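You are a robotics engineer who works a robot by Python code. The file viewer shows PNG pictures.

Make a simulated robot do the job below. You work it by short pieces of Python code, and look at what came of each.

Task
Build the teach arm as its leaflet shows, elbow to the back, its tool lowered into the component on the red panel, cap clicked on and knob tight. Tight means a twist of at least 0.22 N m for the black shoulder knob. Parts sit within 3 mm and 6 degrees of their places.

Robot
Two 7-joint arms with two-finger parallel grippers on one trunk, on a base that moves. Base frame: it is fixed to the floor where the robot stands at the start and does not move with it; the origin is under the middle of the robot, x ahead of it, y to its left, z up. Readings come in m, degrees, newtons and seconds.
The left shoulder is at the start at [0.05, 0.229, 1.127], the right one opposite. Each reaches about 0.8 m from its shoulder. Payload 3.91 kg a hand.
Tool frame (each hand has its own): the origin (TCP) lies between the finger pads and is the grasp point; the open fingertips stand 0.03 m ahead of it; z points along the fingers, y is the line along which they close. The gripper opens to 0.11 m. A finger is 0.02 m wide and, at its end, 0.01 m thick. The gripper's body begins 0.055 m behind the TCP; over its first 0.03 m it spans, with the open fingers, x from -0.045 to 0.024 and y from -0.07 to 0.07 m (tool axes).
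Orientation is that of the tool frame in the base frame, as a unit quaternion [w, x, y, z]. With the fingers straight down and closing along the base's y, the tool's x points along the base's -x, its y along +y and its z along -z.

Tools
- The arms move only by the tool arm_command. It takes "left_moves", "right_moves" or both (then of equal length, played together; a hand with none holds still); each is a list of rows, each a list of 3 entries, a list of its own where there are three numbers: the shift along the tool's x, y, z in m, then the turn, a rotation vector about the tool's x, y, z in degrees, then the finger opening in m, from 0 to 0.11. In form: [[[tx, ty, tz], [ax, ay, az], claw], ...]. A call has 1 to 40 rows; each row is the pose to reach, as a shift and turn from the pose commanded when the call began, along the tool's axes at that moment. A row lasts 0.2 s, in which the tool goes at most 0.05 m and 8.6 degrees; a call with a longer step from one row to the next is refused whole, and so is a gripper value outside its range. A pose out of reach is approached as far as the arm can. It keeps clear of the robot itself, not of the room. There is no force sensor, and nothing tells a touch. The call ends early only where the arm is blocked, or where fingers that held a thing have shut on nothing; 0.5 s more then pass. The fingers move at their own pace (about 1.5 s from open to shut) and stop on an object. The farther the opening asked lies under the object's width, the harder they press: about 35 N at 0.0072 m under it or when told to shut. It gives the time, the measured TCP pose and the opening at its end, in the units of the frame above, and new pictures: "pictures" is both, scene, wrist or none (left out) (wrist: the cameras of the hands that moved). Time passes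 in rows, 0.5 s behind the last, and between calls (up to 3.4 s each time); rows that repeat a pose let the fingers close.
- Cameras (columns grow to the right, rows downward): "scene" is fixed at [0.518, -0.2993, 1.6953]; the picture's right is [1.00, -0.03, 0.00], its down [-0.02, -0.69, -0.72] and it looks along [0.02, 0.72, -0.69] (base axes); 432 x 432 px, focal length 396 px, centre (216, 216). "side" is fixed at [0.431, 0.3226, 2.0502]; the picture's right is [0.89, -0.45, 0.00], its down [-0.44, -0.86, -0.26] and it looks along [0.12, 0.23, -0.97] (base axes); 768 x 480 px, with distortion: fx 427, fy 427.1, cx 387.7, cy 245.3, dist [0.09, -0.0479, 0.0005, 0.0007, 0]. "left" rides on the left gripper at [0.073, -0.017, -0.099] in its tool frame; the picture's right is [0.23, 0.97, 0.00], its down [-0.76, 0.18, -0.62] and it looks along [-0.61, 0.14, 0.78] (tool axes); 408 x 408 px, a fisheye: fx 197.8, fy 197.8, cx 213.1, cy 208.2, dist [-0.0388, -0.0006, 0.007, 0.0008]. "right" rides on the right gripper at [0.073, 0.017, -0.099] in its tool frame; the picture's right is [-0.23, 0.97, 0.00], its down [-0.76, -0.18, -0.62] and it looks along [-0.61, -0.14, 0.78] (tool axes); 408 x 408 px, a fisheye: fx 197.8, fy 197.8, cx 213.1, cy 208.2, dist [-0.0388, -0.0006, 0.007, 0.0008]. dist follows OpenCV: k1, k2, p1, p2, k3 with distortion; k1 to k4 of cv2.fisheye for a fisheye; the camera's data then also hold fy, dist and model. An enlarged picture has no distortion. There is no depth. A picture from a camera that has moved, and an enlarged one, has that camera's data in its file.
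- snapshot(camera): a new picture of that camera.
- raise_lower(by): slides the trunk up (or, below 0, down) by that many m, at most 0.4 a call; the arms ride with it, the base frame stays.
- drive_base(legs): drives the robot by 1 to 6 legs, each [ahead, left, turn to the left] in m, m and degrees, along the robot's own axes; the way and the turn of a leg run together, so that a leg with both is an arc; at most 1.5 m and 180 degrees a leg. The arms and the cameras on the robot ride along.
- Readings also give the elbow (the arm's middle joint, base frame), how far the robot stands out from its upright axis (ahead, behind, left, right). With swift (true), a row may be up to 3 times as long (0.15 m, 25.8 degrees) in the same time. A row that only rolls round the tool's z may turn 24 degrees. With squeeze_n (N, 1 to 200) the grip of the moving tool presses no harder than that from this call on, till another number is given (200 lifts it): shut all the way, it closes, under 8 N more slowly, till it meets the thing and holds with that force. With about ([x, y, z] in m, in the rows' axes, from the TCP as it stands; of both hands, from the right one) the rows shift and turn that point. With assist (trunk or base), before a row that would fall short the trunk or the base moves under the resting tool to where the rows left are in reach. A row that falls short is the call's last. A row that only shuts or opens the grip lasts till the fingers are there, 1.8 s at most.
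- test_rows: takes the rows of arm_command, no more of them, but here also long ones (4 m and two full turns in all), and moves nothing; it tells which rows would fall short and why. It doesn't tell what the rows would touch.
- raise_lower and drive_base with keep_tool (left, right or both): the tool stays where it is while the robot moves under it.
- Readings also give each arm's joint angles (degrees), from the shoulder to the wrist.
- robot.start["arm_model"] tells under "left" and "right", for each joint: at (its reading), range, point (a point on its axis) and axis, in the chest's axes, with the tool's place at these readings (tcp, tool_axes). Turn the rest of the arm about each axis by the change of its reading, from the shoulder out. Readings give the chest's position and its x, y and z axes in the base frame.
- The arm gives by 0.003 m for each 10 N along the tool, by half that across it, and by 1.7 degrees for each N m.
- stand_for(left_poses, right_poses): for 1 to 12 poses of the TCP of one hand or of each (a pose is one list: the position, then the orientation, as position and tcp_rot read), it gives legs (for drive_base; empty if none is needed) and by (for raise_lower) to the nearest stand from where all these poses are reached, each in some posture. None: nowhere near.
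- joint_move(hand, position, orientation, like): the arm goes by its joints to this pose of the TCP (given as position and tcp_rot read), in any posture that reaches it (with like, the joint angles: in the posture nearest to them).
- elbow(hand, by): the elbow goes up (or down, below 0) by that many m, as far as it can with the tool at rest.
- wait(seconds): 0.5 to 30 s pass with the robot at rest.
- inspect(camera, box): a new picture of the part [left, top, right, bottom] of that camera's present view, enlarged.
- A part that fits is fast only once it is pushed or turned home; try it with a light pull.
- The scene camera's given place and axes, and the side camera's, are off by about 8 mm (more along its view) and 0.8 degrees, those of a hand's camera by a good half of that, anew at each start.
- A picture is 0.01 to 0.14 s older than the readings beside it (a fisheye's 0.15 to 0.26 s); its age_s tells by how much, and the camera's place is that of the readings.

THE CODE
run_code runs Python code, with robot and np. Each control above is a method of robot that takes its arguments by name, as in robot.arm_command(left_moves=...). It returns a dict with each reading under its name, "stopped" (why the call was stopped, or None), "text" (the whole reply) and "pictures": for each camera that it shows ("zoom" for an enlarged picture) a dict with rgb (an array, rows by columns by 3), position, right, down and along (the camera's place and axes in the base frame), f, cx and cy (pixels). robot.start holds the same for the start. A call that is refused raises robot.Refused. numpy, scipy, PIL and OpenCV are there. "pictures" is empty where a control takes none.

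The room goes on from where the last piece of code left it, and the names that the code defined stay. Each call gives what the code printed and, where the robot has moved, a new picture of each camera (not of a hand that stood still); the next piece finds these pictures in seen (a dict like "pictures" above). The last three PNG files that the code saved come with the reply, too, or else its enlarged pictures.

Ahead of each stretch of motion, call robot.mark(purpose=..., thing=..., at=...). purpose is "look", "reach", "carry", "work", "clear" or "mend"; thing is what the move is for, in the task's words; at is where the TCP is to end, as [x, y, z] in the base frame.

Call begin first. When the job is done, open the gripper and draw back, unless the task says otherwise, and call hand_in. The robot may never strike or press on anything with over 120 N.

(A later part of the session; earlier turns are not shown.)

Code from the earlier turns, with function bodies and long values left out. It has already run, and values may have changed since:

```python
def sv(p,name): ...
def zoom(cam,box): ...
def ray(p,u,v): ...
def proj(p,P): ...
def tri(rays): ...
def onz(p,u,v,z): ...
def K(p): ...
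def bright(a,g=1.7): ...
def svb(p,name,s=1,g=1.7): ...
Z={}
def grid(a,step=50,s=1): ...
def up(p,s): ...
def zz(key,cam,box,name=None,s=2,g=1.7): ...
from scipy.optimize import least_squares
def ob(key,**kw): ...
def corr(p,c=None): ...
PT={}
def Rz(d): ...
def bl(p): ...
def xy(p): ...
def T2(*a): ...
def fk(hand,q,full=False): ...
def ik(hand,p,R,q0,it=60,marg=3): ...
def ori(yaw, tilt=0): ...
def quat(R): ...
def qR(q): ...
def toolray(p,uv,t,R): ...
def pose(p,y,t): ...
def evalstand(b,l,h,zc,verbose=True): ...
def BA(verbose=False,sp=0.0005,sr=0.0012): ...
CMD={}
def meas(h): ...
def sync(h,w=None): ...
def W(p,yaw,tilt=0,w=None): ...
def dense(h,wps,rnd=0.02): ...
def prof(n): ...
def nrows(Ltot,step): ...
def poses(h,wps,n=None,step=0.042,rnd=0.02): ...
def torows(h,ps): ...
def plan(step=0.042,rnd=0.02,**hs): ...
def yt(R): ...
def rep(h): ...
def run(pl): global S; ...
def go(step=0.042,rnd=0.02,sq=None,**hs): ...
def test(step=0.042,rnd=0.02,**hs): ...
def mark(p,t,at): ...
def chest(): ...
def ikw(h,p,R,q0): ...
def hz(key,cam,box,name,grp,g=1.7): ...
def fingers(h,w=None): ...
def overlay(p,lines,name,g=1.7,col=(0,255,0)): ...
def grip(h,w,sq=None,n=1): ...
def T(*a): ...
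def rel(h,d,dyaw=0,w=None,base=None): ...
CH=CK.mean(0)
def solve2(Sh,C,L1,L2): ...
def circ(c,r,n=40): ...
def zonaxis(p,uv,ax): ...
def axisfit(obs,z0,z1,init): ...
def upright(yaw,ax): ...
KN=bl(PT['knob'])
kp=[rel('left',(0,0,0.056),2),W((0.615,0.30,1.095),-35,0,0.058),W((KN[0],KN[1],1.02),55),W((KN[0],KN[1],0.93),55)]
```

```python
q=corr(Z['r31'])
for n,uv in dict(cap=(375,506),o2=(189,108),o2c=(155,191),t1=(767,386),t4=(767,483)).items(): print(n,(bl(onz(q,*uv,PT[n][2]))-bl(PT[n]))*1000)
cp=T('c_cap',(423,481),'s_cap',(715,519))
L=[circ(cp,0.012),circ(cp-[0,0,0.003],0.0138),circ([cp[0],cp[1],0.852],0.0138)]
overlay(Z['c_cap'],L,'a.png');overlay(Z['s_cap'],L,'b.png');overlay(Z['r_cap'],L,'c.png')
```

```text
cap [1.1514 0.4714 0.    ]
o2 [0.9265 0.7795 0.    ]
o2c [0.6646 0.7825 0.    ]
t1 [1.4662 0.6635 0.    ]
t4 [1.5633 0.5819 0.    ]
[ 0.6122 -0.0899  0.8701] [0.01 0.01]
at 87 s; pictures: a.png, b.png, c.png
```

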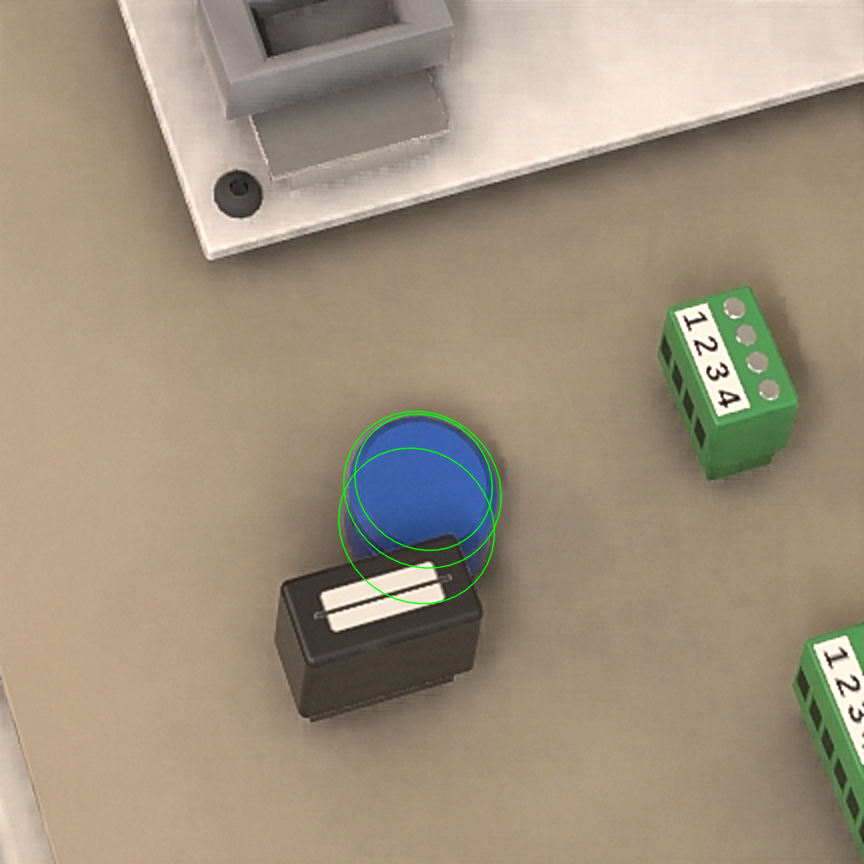

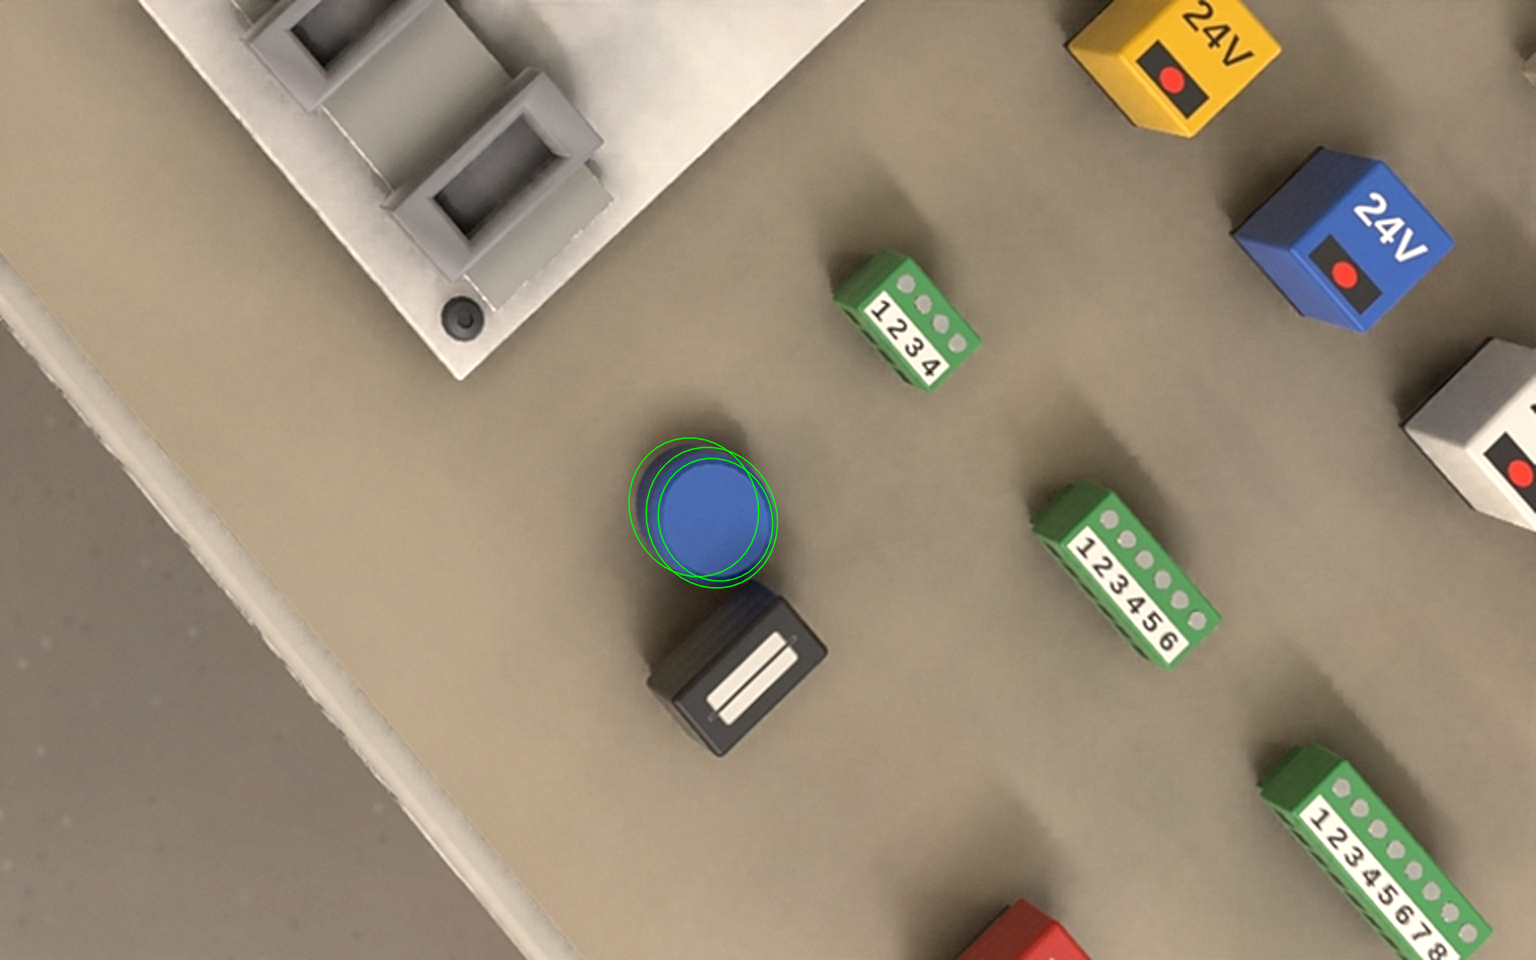

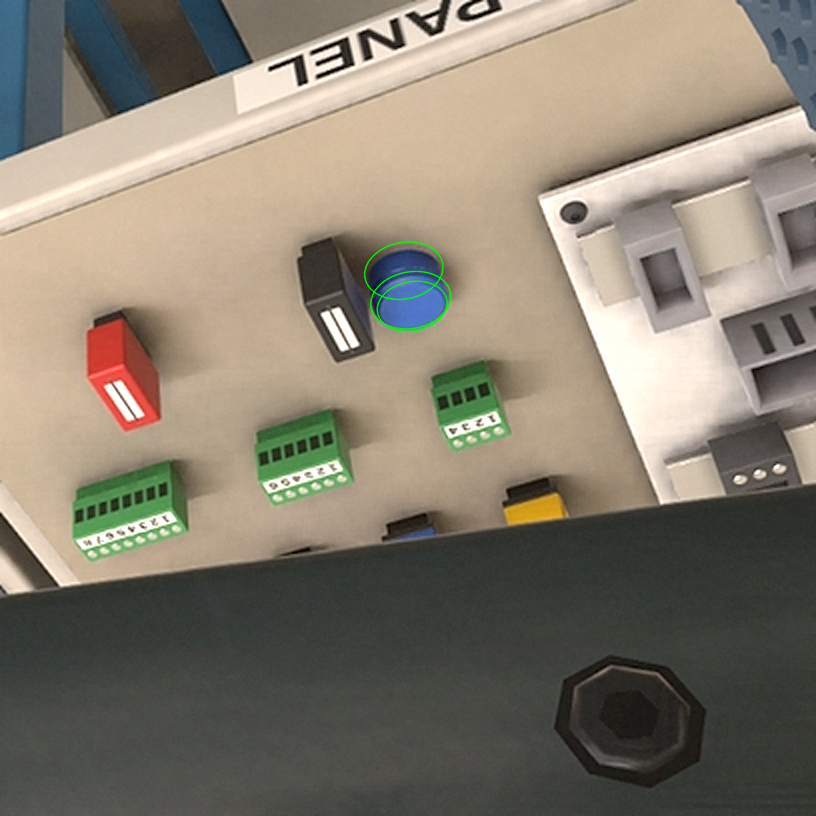

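```python
go(left=kp,rnd=0.025)
hz('l32','left',[160,80,290,210],'a.png','L32',2.2)
zz('c32','scene',[180,150,300,275],'b.png',g=2.0)
zz('s32','side',[350,190,478,290],'c.png')
```

```text
left meas [0.6008 0.2889 0.9331] yaw,tilt,roll [54.97  0.35 -0.1 ] cmd [0.6011 0.2872 0.93  ] w 0.0589 q [109.9, -13.3, -117.9, 102.3, 105.0, -55.5, 160.9] elbow [0.6512 0.5335 1.2886] chest z 1.1964 t 92.2
at 92 s; pictures: scene, left, side, a.png, b.png, c.png
```

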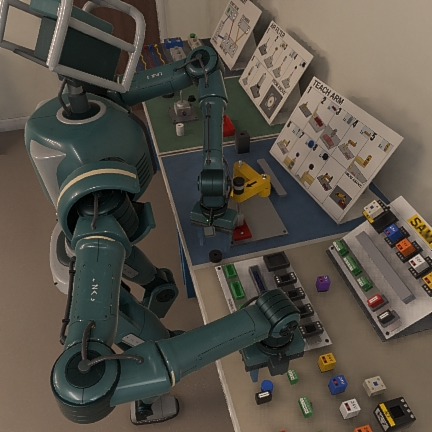

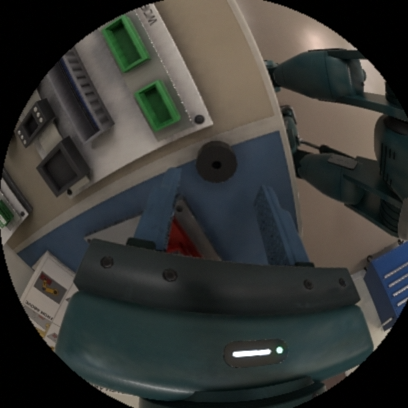

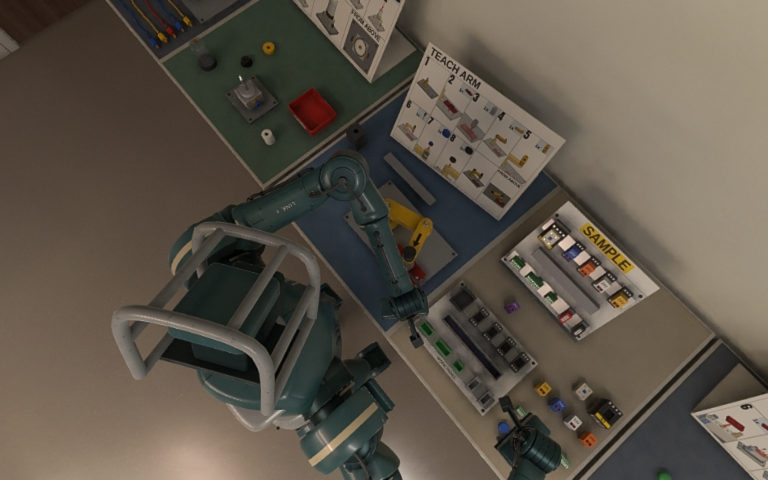

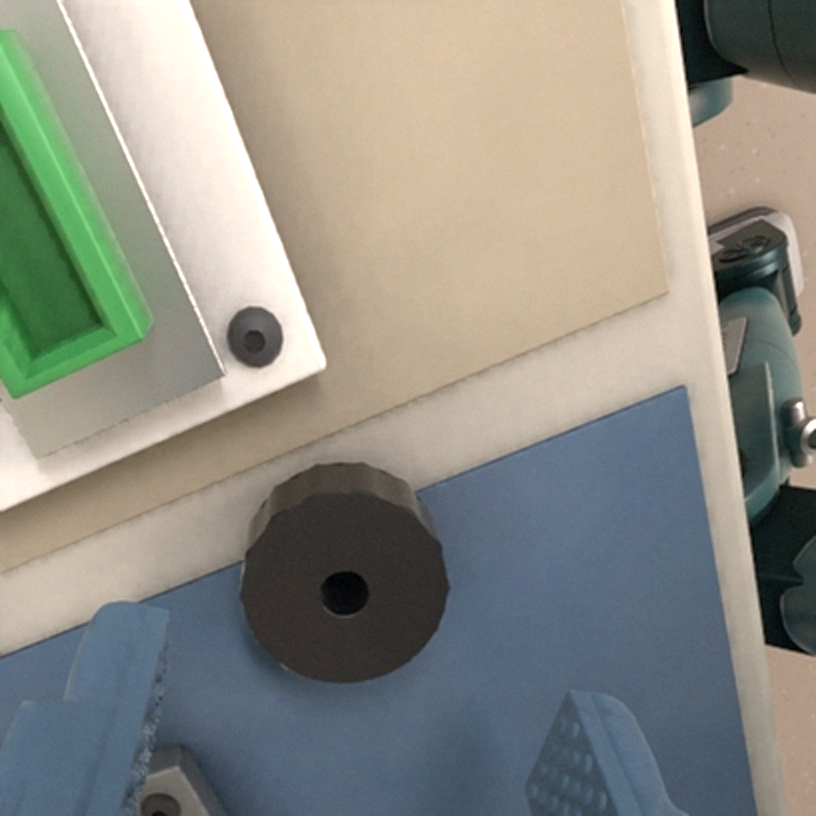

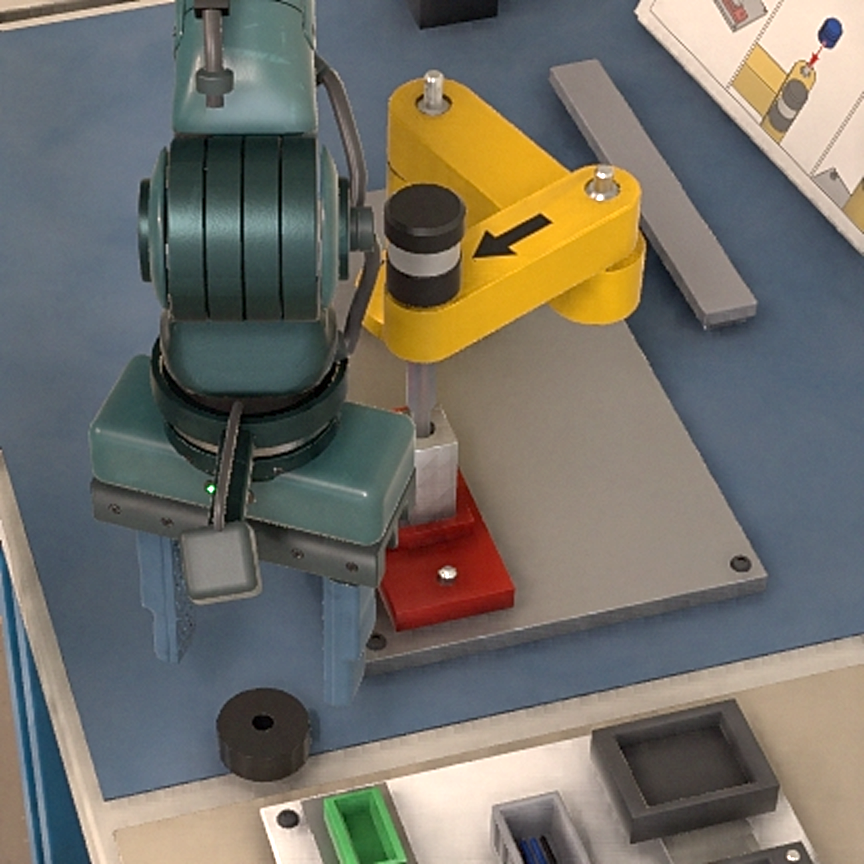

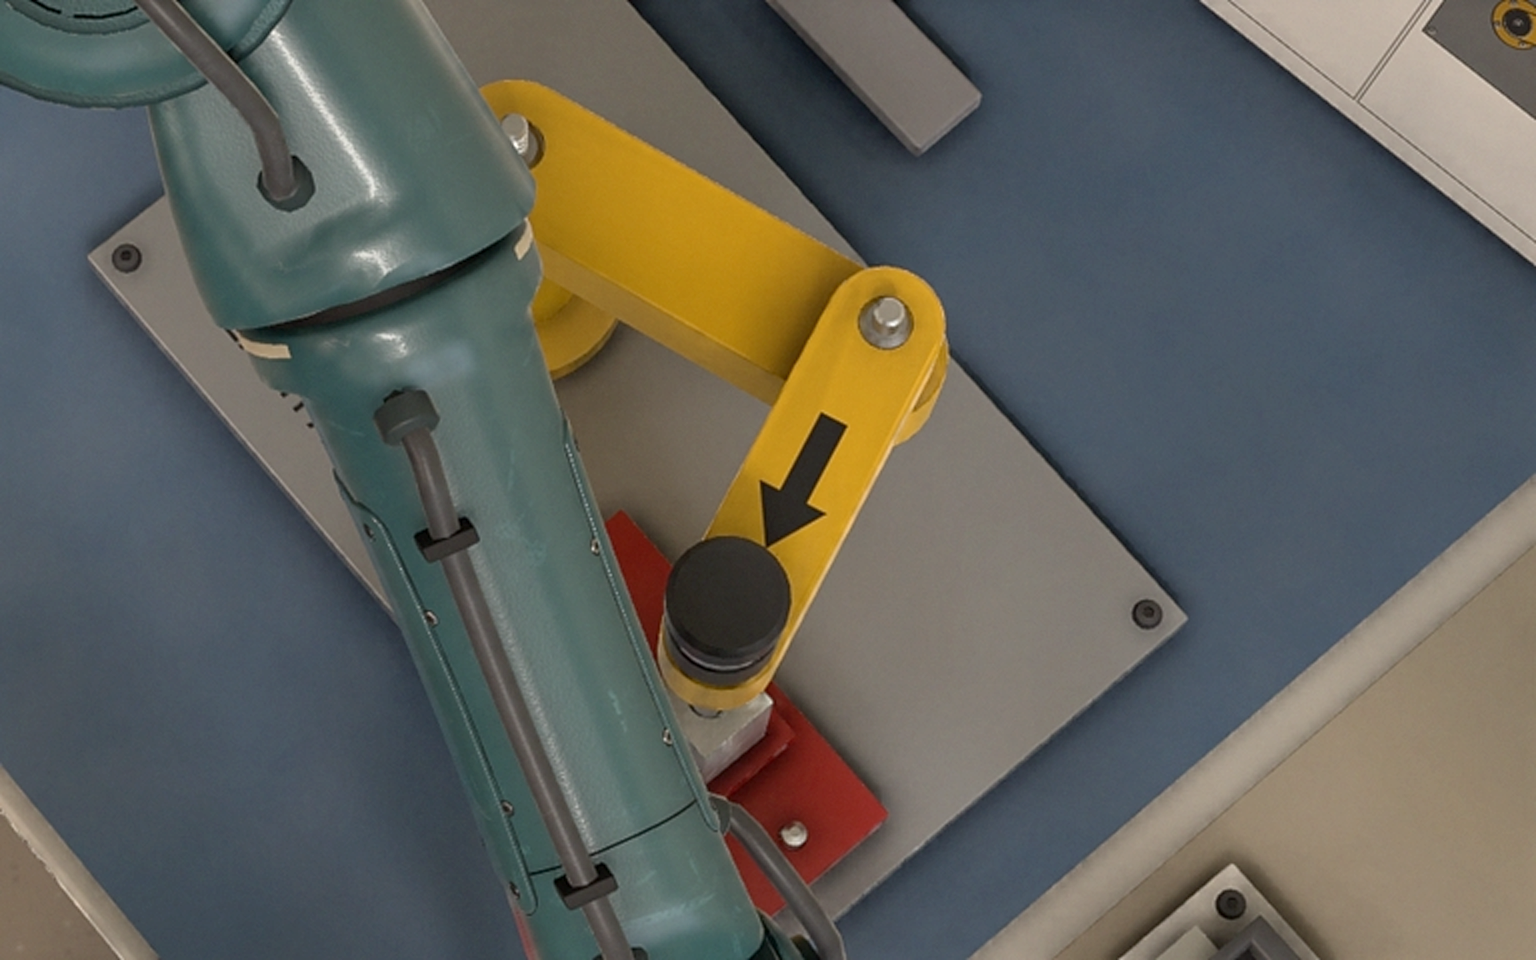

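```python
TT=T('c32',(425,207),'s32',(728,594));EL=T('c32',(604,171),'s32',(889,308))
print(bl(onz(corr(Z['l32']),345,593,KN[2])),KN)
mark('reach','blue cap and black shoulder knob',(0.6133,-0.0878,0.8848))
go(left=[W((KN[0],KN[1],0.883),55,0,0.054)],right=[W((0.6133,-0.0878,0.8848),-90,0,0.04)],step=0.014)
hz('l33','left',[160,110,290,240],'a.png','L33',2.2)
hz('r33','right',[150,110,280,240],'b.png','R33')
zz('c33','scene',[232,345,304,417],'c.png')
```

```text
[0.6949 0.3809 1.0433] [0.02 0.02]
[0.7841 0.4171 1.0143] [0.28 0.28]
[0.6009 0.2844 0.8736] [0.6011 0.2872 0.8736]
left meas [0.6014 0.2875 0.8821] yaw,tilt,roll [54.97  0.35 -0.1 ] cmd [0.6011 0.2872 0.883 ] w 0.0561 q [98.9, -13.4, -119.7, 99.1, 94.5, -57.6, 163.7] elbow [0.6606 0.5339 1.2295] chest z 1.1974 t 94.1
right meas [ 0.6124 -0.087   0.8816] yaw,tilt,roll [-90.1    0.23  -0.11] cmd [ 0.6133 -0.0878  0.8848] w 0.0416 q [93.8, 98.8, -117.6, 112.7, -100.4, 68.4, -73.6] elbow [ 0.3413 -0.146   1.1856] chest z 1.1974 t 94.1
at 94 s; pictures: scene, right, left, side, a.png, b.png, c.png
```

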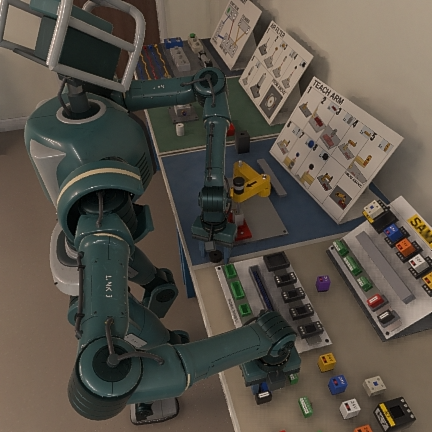

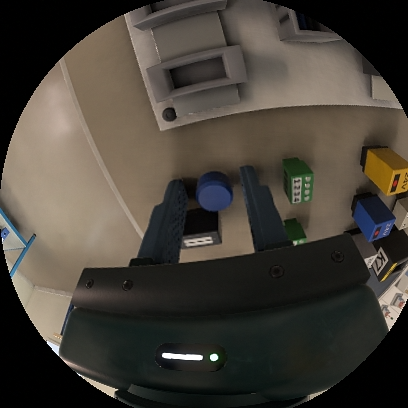

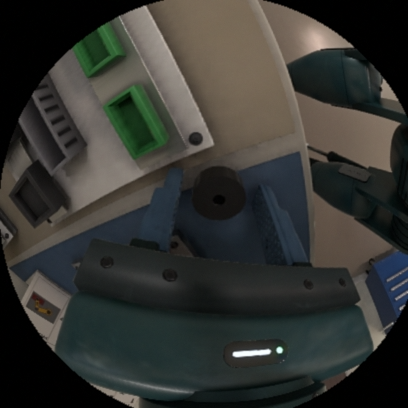

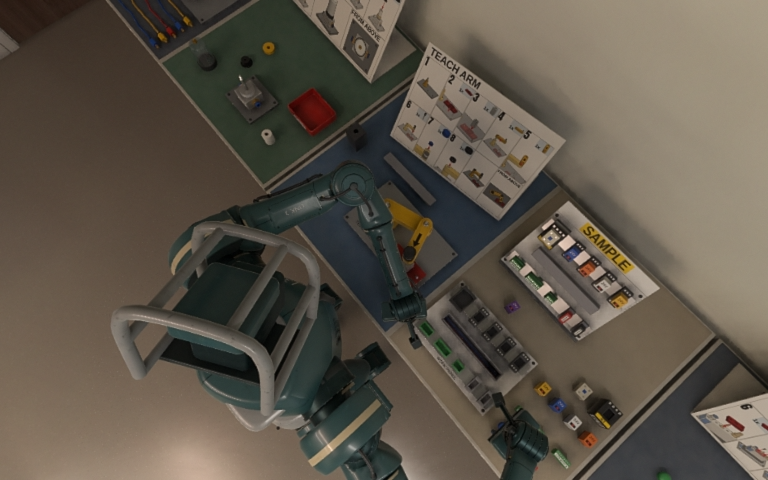

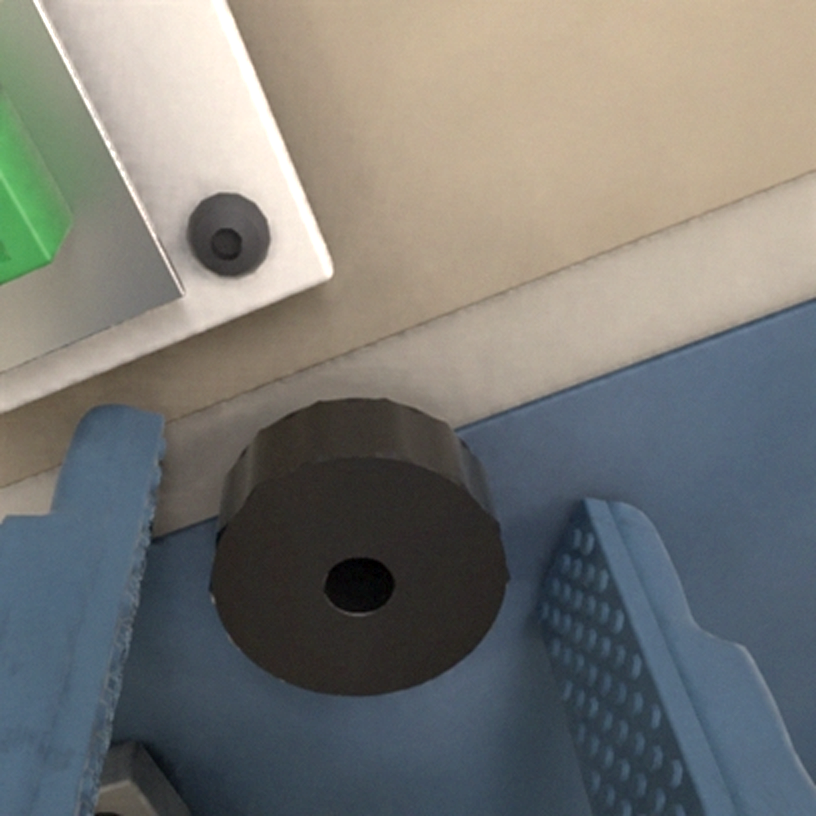

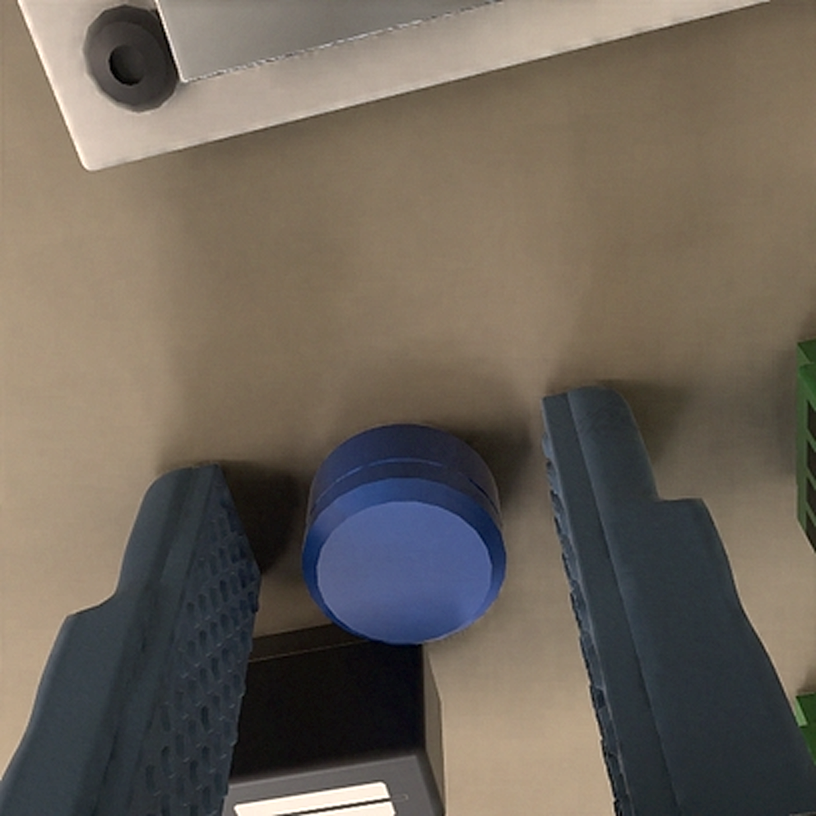

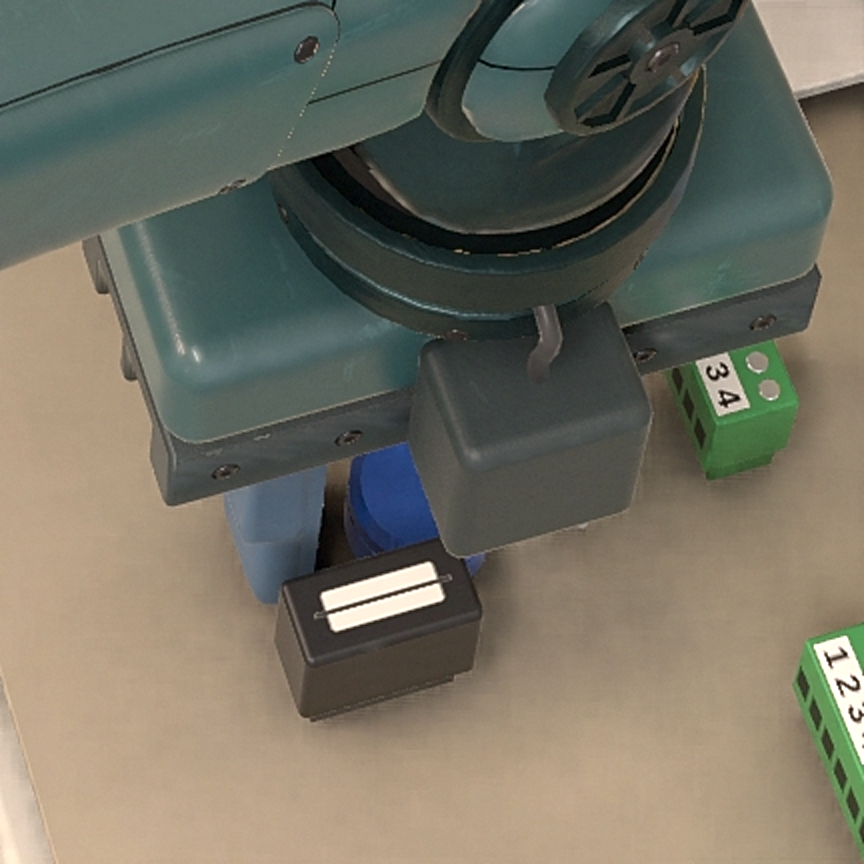

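```python
run({'left':[(CMD['left'][0],CMD['left'][1],0.029)],'right':[(CMD['right'][0],CMD['right'][1],0.017)]})
hz('l34','left',[160,110,290,240],'a.png','L34',2.2)
hz('r34','right',[150,110,280,240],'b.png','R34')
zz('c34','scene',[232,345,304,417],'c.png')
```

```text
left meas [0.6011 0.2878 0.8821] yaw,tilt,roll [54.97  0.28 -0.19] cmd [0.6011 0.2872 0.883 ] w 0.0364 q [99.0, -13.4, -119.7, 99.2, 94.4, -57.5, 163.9] elbow [0.6624 0.5326 1.2365] chest z 1.1973 t 95.2
right meas [ 0.6121 -0.0872  0.8817] yaw,tilt,roll [-90.1   -0.16   0.02] cmd [ 0.6133 -0.0878  0.8848] w 0.0247 q [93.8, 98.9, -117.5, 112.5, -99.9, 68.2, -74.1] elbow [ 0.3399 -0.1446  1.1857] chest z 1.1973 t 95.2
at 95 s; pictures: scene, right, left, side, a.png, b.png, c.png
```

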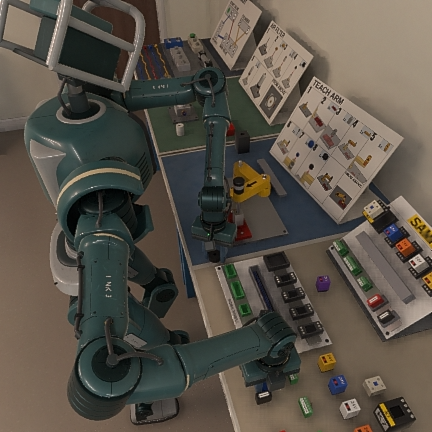

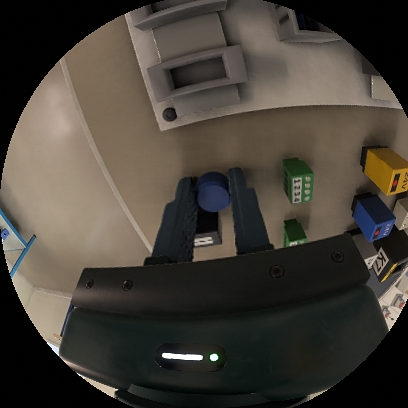

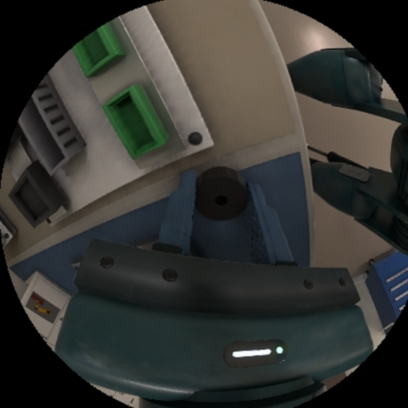

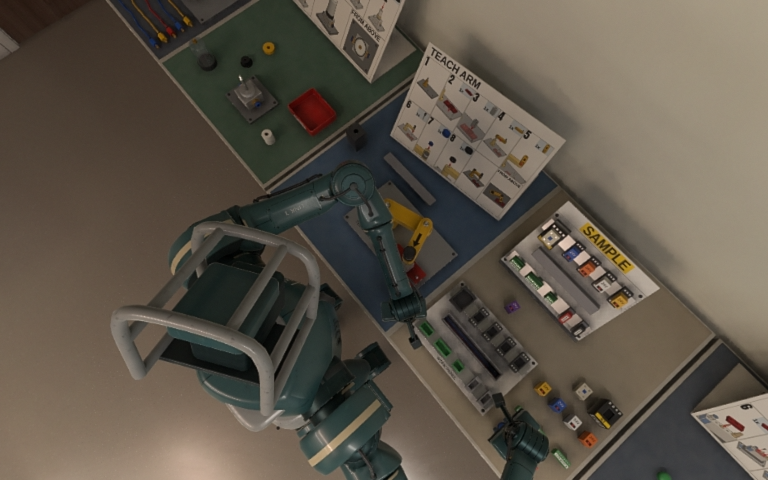

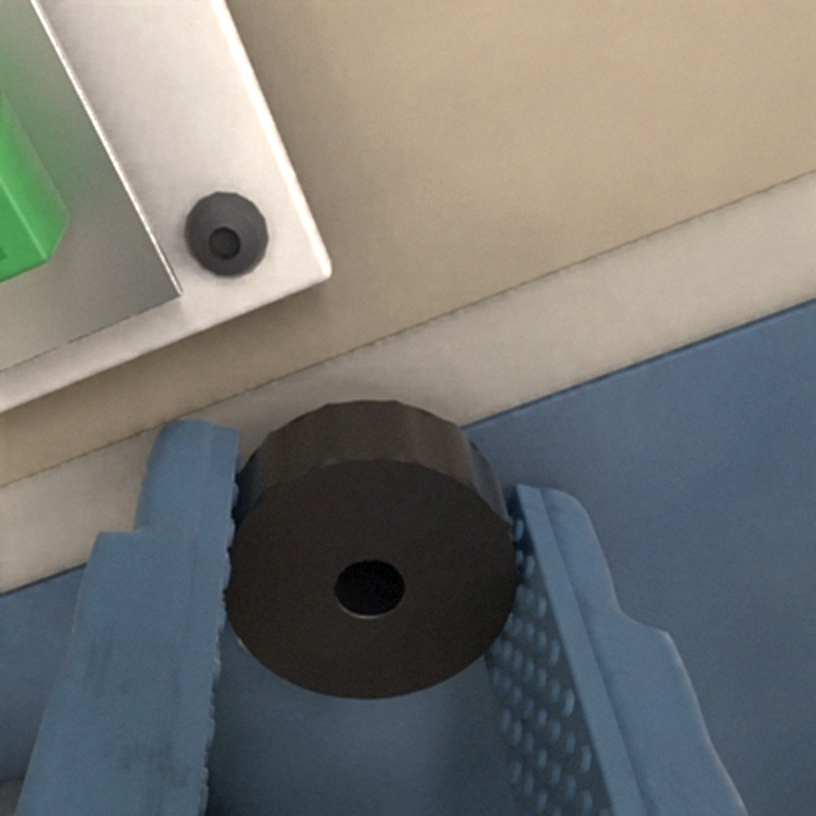

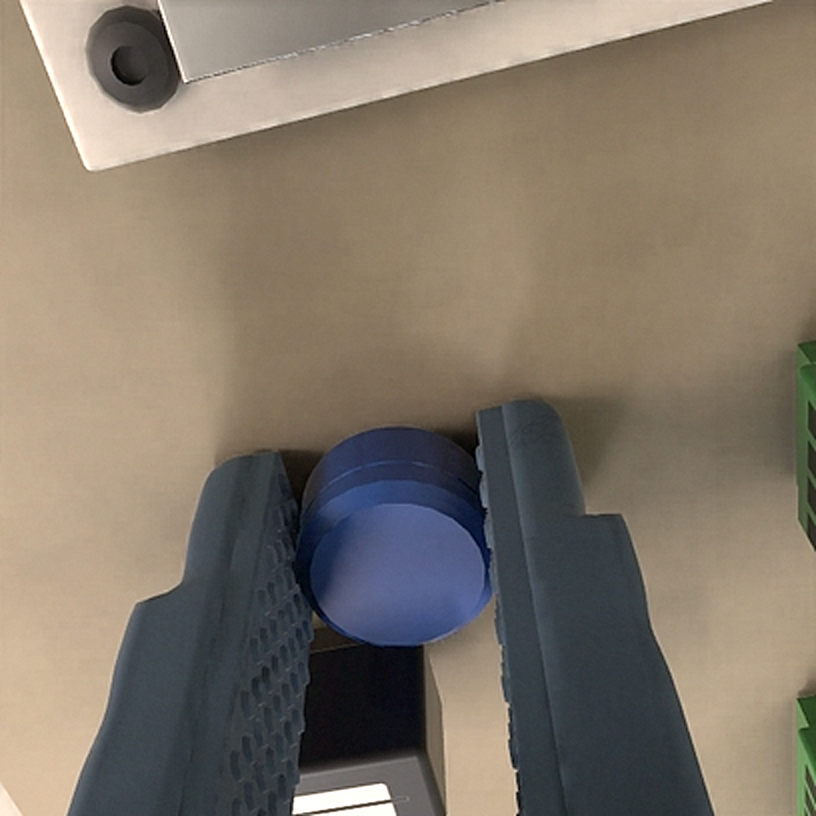

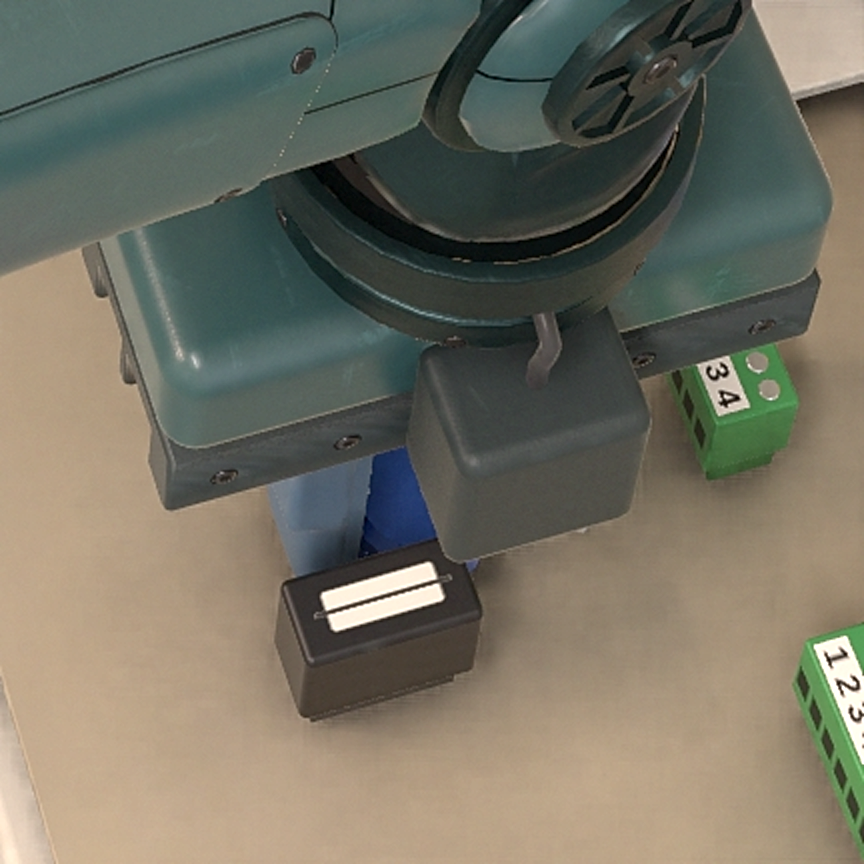

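```python
t,R=Z['r33']['tcp']
o,d=toolray(corr(Z['c33']),(268,603),t,R);print('tip',o+d*(-0.009-o[0])/d[0])
for k,uvs,tc in(('c33',[(227,471),(348,438),(645,355),(764,323)],Z['r33']['tcp']),('c34',[(224,476),(347,442),(644,359),(763,326)],Z['r34']['tcp']),('c11',[(307,333),(395,317),(611,275),(696,259)],Z['l11']['tcp']),('c5',[(251,386),(329,363),(518,307),(594,285)],Z['l5']['tcp'])):
    v=[]
    for uv in uvs:
        o,d=toolray(corr(Z[k]),uv,*tc);v.append(o+d*(-0.0235-o[0])/d[0])
    print(k,np.mean(v,0))
def circfit(key,pts,r):
    t,R=Z[key]['tcp'];rays=[toolray(corr(Z[key]),uv,t,R) for uv in pts]
    def res(x): return [np.linalg.norm((o+d*(x[2]-o[2])/d[2]-x)[:2])-r for o,d in rays]
    s=least_squares(res,[0,0,0.012],x_scale=1e-3);return s.x,np.round(s.fun*1000,2)
for r_ in (0.0108,0.011,0.0112): print(circfit('r34',[(310,574),(485,567),(397,503),(399,643)],r_))
t,R=Z['r34']['tcp'];cap_t=R.T@(onz(corr(Z['r34']),398,573,0.8698)-t);print('cap',cap_t)
for n,uv in dict(o2=(129,66),o2c=(87,173)).items(): print(n,(bl(onz(corr(Z['r34']),*uv,PT[n][2]))-bl(PT[n]))*1000)
t,R=Z['l34']['tcp'];knob_t=R.T@(onz(corr(Z['l34']),369.5,589,KN[2])-t);print('knob',knob_t)
for n,uv in dict(o1=(224,243),o1c=(333,277)).items(): print(n,(bl(onz(corr(Z['l34']),*uv,PT[n][2]))-bl(PT[n]))*1000)
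print(circfit('l34',[(224,590),(518,575),(372,459),(368,698)],0.0185))
```

```text
tip [-0.009  -0.0302  0.0291]
c33 [-0.0235 -0.0008 -0.0663]
c34 [-0.0235 -0.0009 -0.0665]
c11 [-0.0235 -0.0005 -0.0677]
c5 [-0.0235  0.0011 -0.0677]
(array([-0.0025, -0.0006,  0.0103]), array([ 0.09,  0.09, -0.1 , -0.08]))
(array([-0.0039, -0.0009,  0.0123]), array([ 0.09,  0.09, -0.1 , -0.09]))
(array([-0.0053, -0.0012,  0.0143]), array([ 0.09,  0.09, -0.1 , -0.09]))
cap [-0.0031 -0.0007  0.0119]
o2 [-0.2908 -0.957   0.    ]
o2c [-0.7567 -0.7586  0.    ]
knob [-0.0005  0.0002  0.0085]
o1 [ 1.5526 -0.2151  0.    ]
o1c [1.3503 0.4178 0.    ]
(array([-0.0003,  0.0003,  0.0084]), array([ 0.04,  0.04, -0.04, -0.04]))
at 95 s; pictures: none, as the robot has not moved
```

```python
mark('reach','blue cap (grip 3 mm higher so its rim is free)',bl(CMD['right'][0])+[0,-0.0015,0.0032])
a=rel('right',(0,0,0),0,0.033);b=rel('right',(0,-0.0015,0.0032),0,0.033)
run({'right':[a,b,b,(b[0],b[1],0.017)]})
hz('r35','right',[150,110,280,240],'b.png','R35')
t,R=meas('right')
lp=[W((KN[0]-0.003,KN[1],1.03),55),W((0.598,0.40,1.09),55),W((0.66,0.62,1.09),75),W((0.72,0.68,1.075),90)]
rp=[rel('right',(0,0.004,0.05)),W((0.66,0.02,1.03),-92),W((0.78,0.30,1.075),-105),W((EL[0],EL[1],1.075),-110),W((EL[0],EL[1],1.053),-110)]
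test(left=lp,right=rp,rnd=0.03,step=0.04)
```

```text
right meas [ 0.6123 -0.0903  0.884 ] yaw,tilt,roll [-90.1   -0.16   0.02] cmd [ 0.6133 -0.0893  0.888 ] w 0.0248 q [93.9, 99.2, -116.9, 112.3, -99.6, 68.9, -74.6] elbow [ 0.338  -0.1475  1.1879] chest z 1.1973 t 96.7
18 every row is in reach
at 97 s; pictures: scene, side, b.png
```

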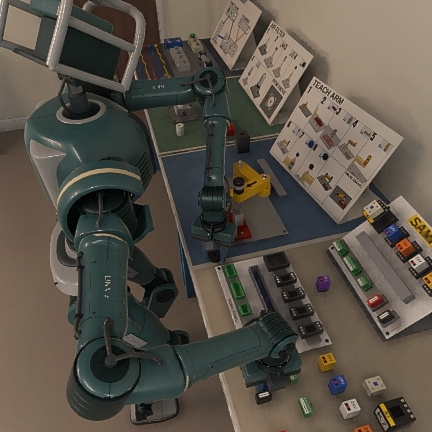

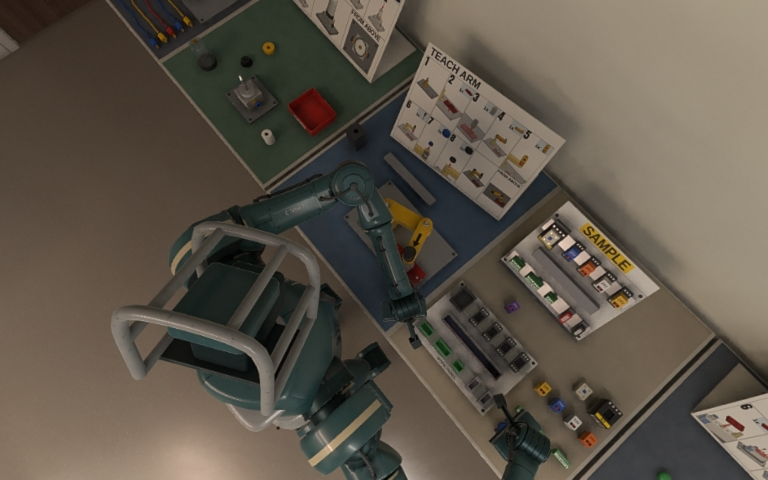

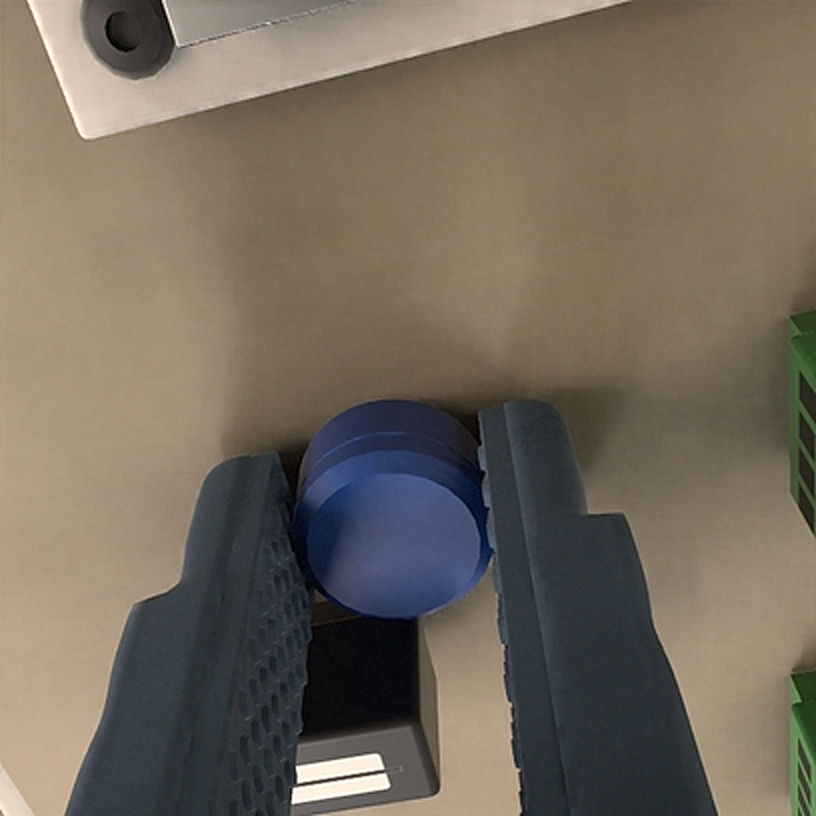

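```python
t,R=Z['r35']['tcp'];cap_t=R.T@(onz(corr(Z['r35']),394,543,0.8696)-t);print('cap',cap_t)
CMD['right'][0]=CMD['right'][0]+xy([-0.001,-0.0005,-0.0025])
lp=[W((KN[0]-0.003,KN[1],1.03),55),W((0.598,0.40,1.09),55),W((0.66,0.63,1.09),75),W((0.72,0.70,1.075),90)]
rp=[rel('right',(0,0.004,0.06)),W((0.65,0.0,1.04),-90),W((0.785,0.28,1.095),-90),W((EL[0],EL[1],1.085),-90)]
mark('carry','blue cap',(EL[0],EL[1],1.036))
go(left=lp,right=rp,rnd=0.025,step=0.034)
hz('r36','right',[130,80,290,240],'a.png','R36')
zz('s36','side',[360,190,488,270],'b.png')
zz('c36','scene',[215,135,305,225],'c.png')
```

```text
cap [0.0002 0.0008 0.0144]
left meas [0.7176 0.7015 1.0758] yaw,tilt,roll [89.74 -0.14  0.18] cmd [0.72  0.7   1.075] w 0.0364 q [120.8, 66.2, -113.2, 113.5, 103.3, -90.0, 134.4] elbow [0.4932 0.9005 1.2629] chest z 1.1943 t 101.5
right meas [0.7847 0.4167 1.0855] yaw,tilt,roll [-90.1   -0.25  -0.05] cmd [0.7841 0.4171 1.085 ] w 0.0247 q [104.1, 8.4, -94.4, 79.7, -75.8, 90.0, -18.9] elbow [0.6693 0.1388 1.2715] chest z 1.1943 t 101.5
at 102 s; pictures: scene, right, left, side, a.png, b.png, c.png
```

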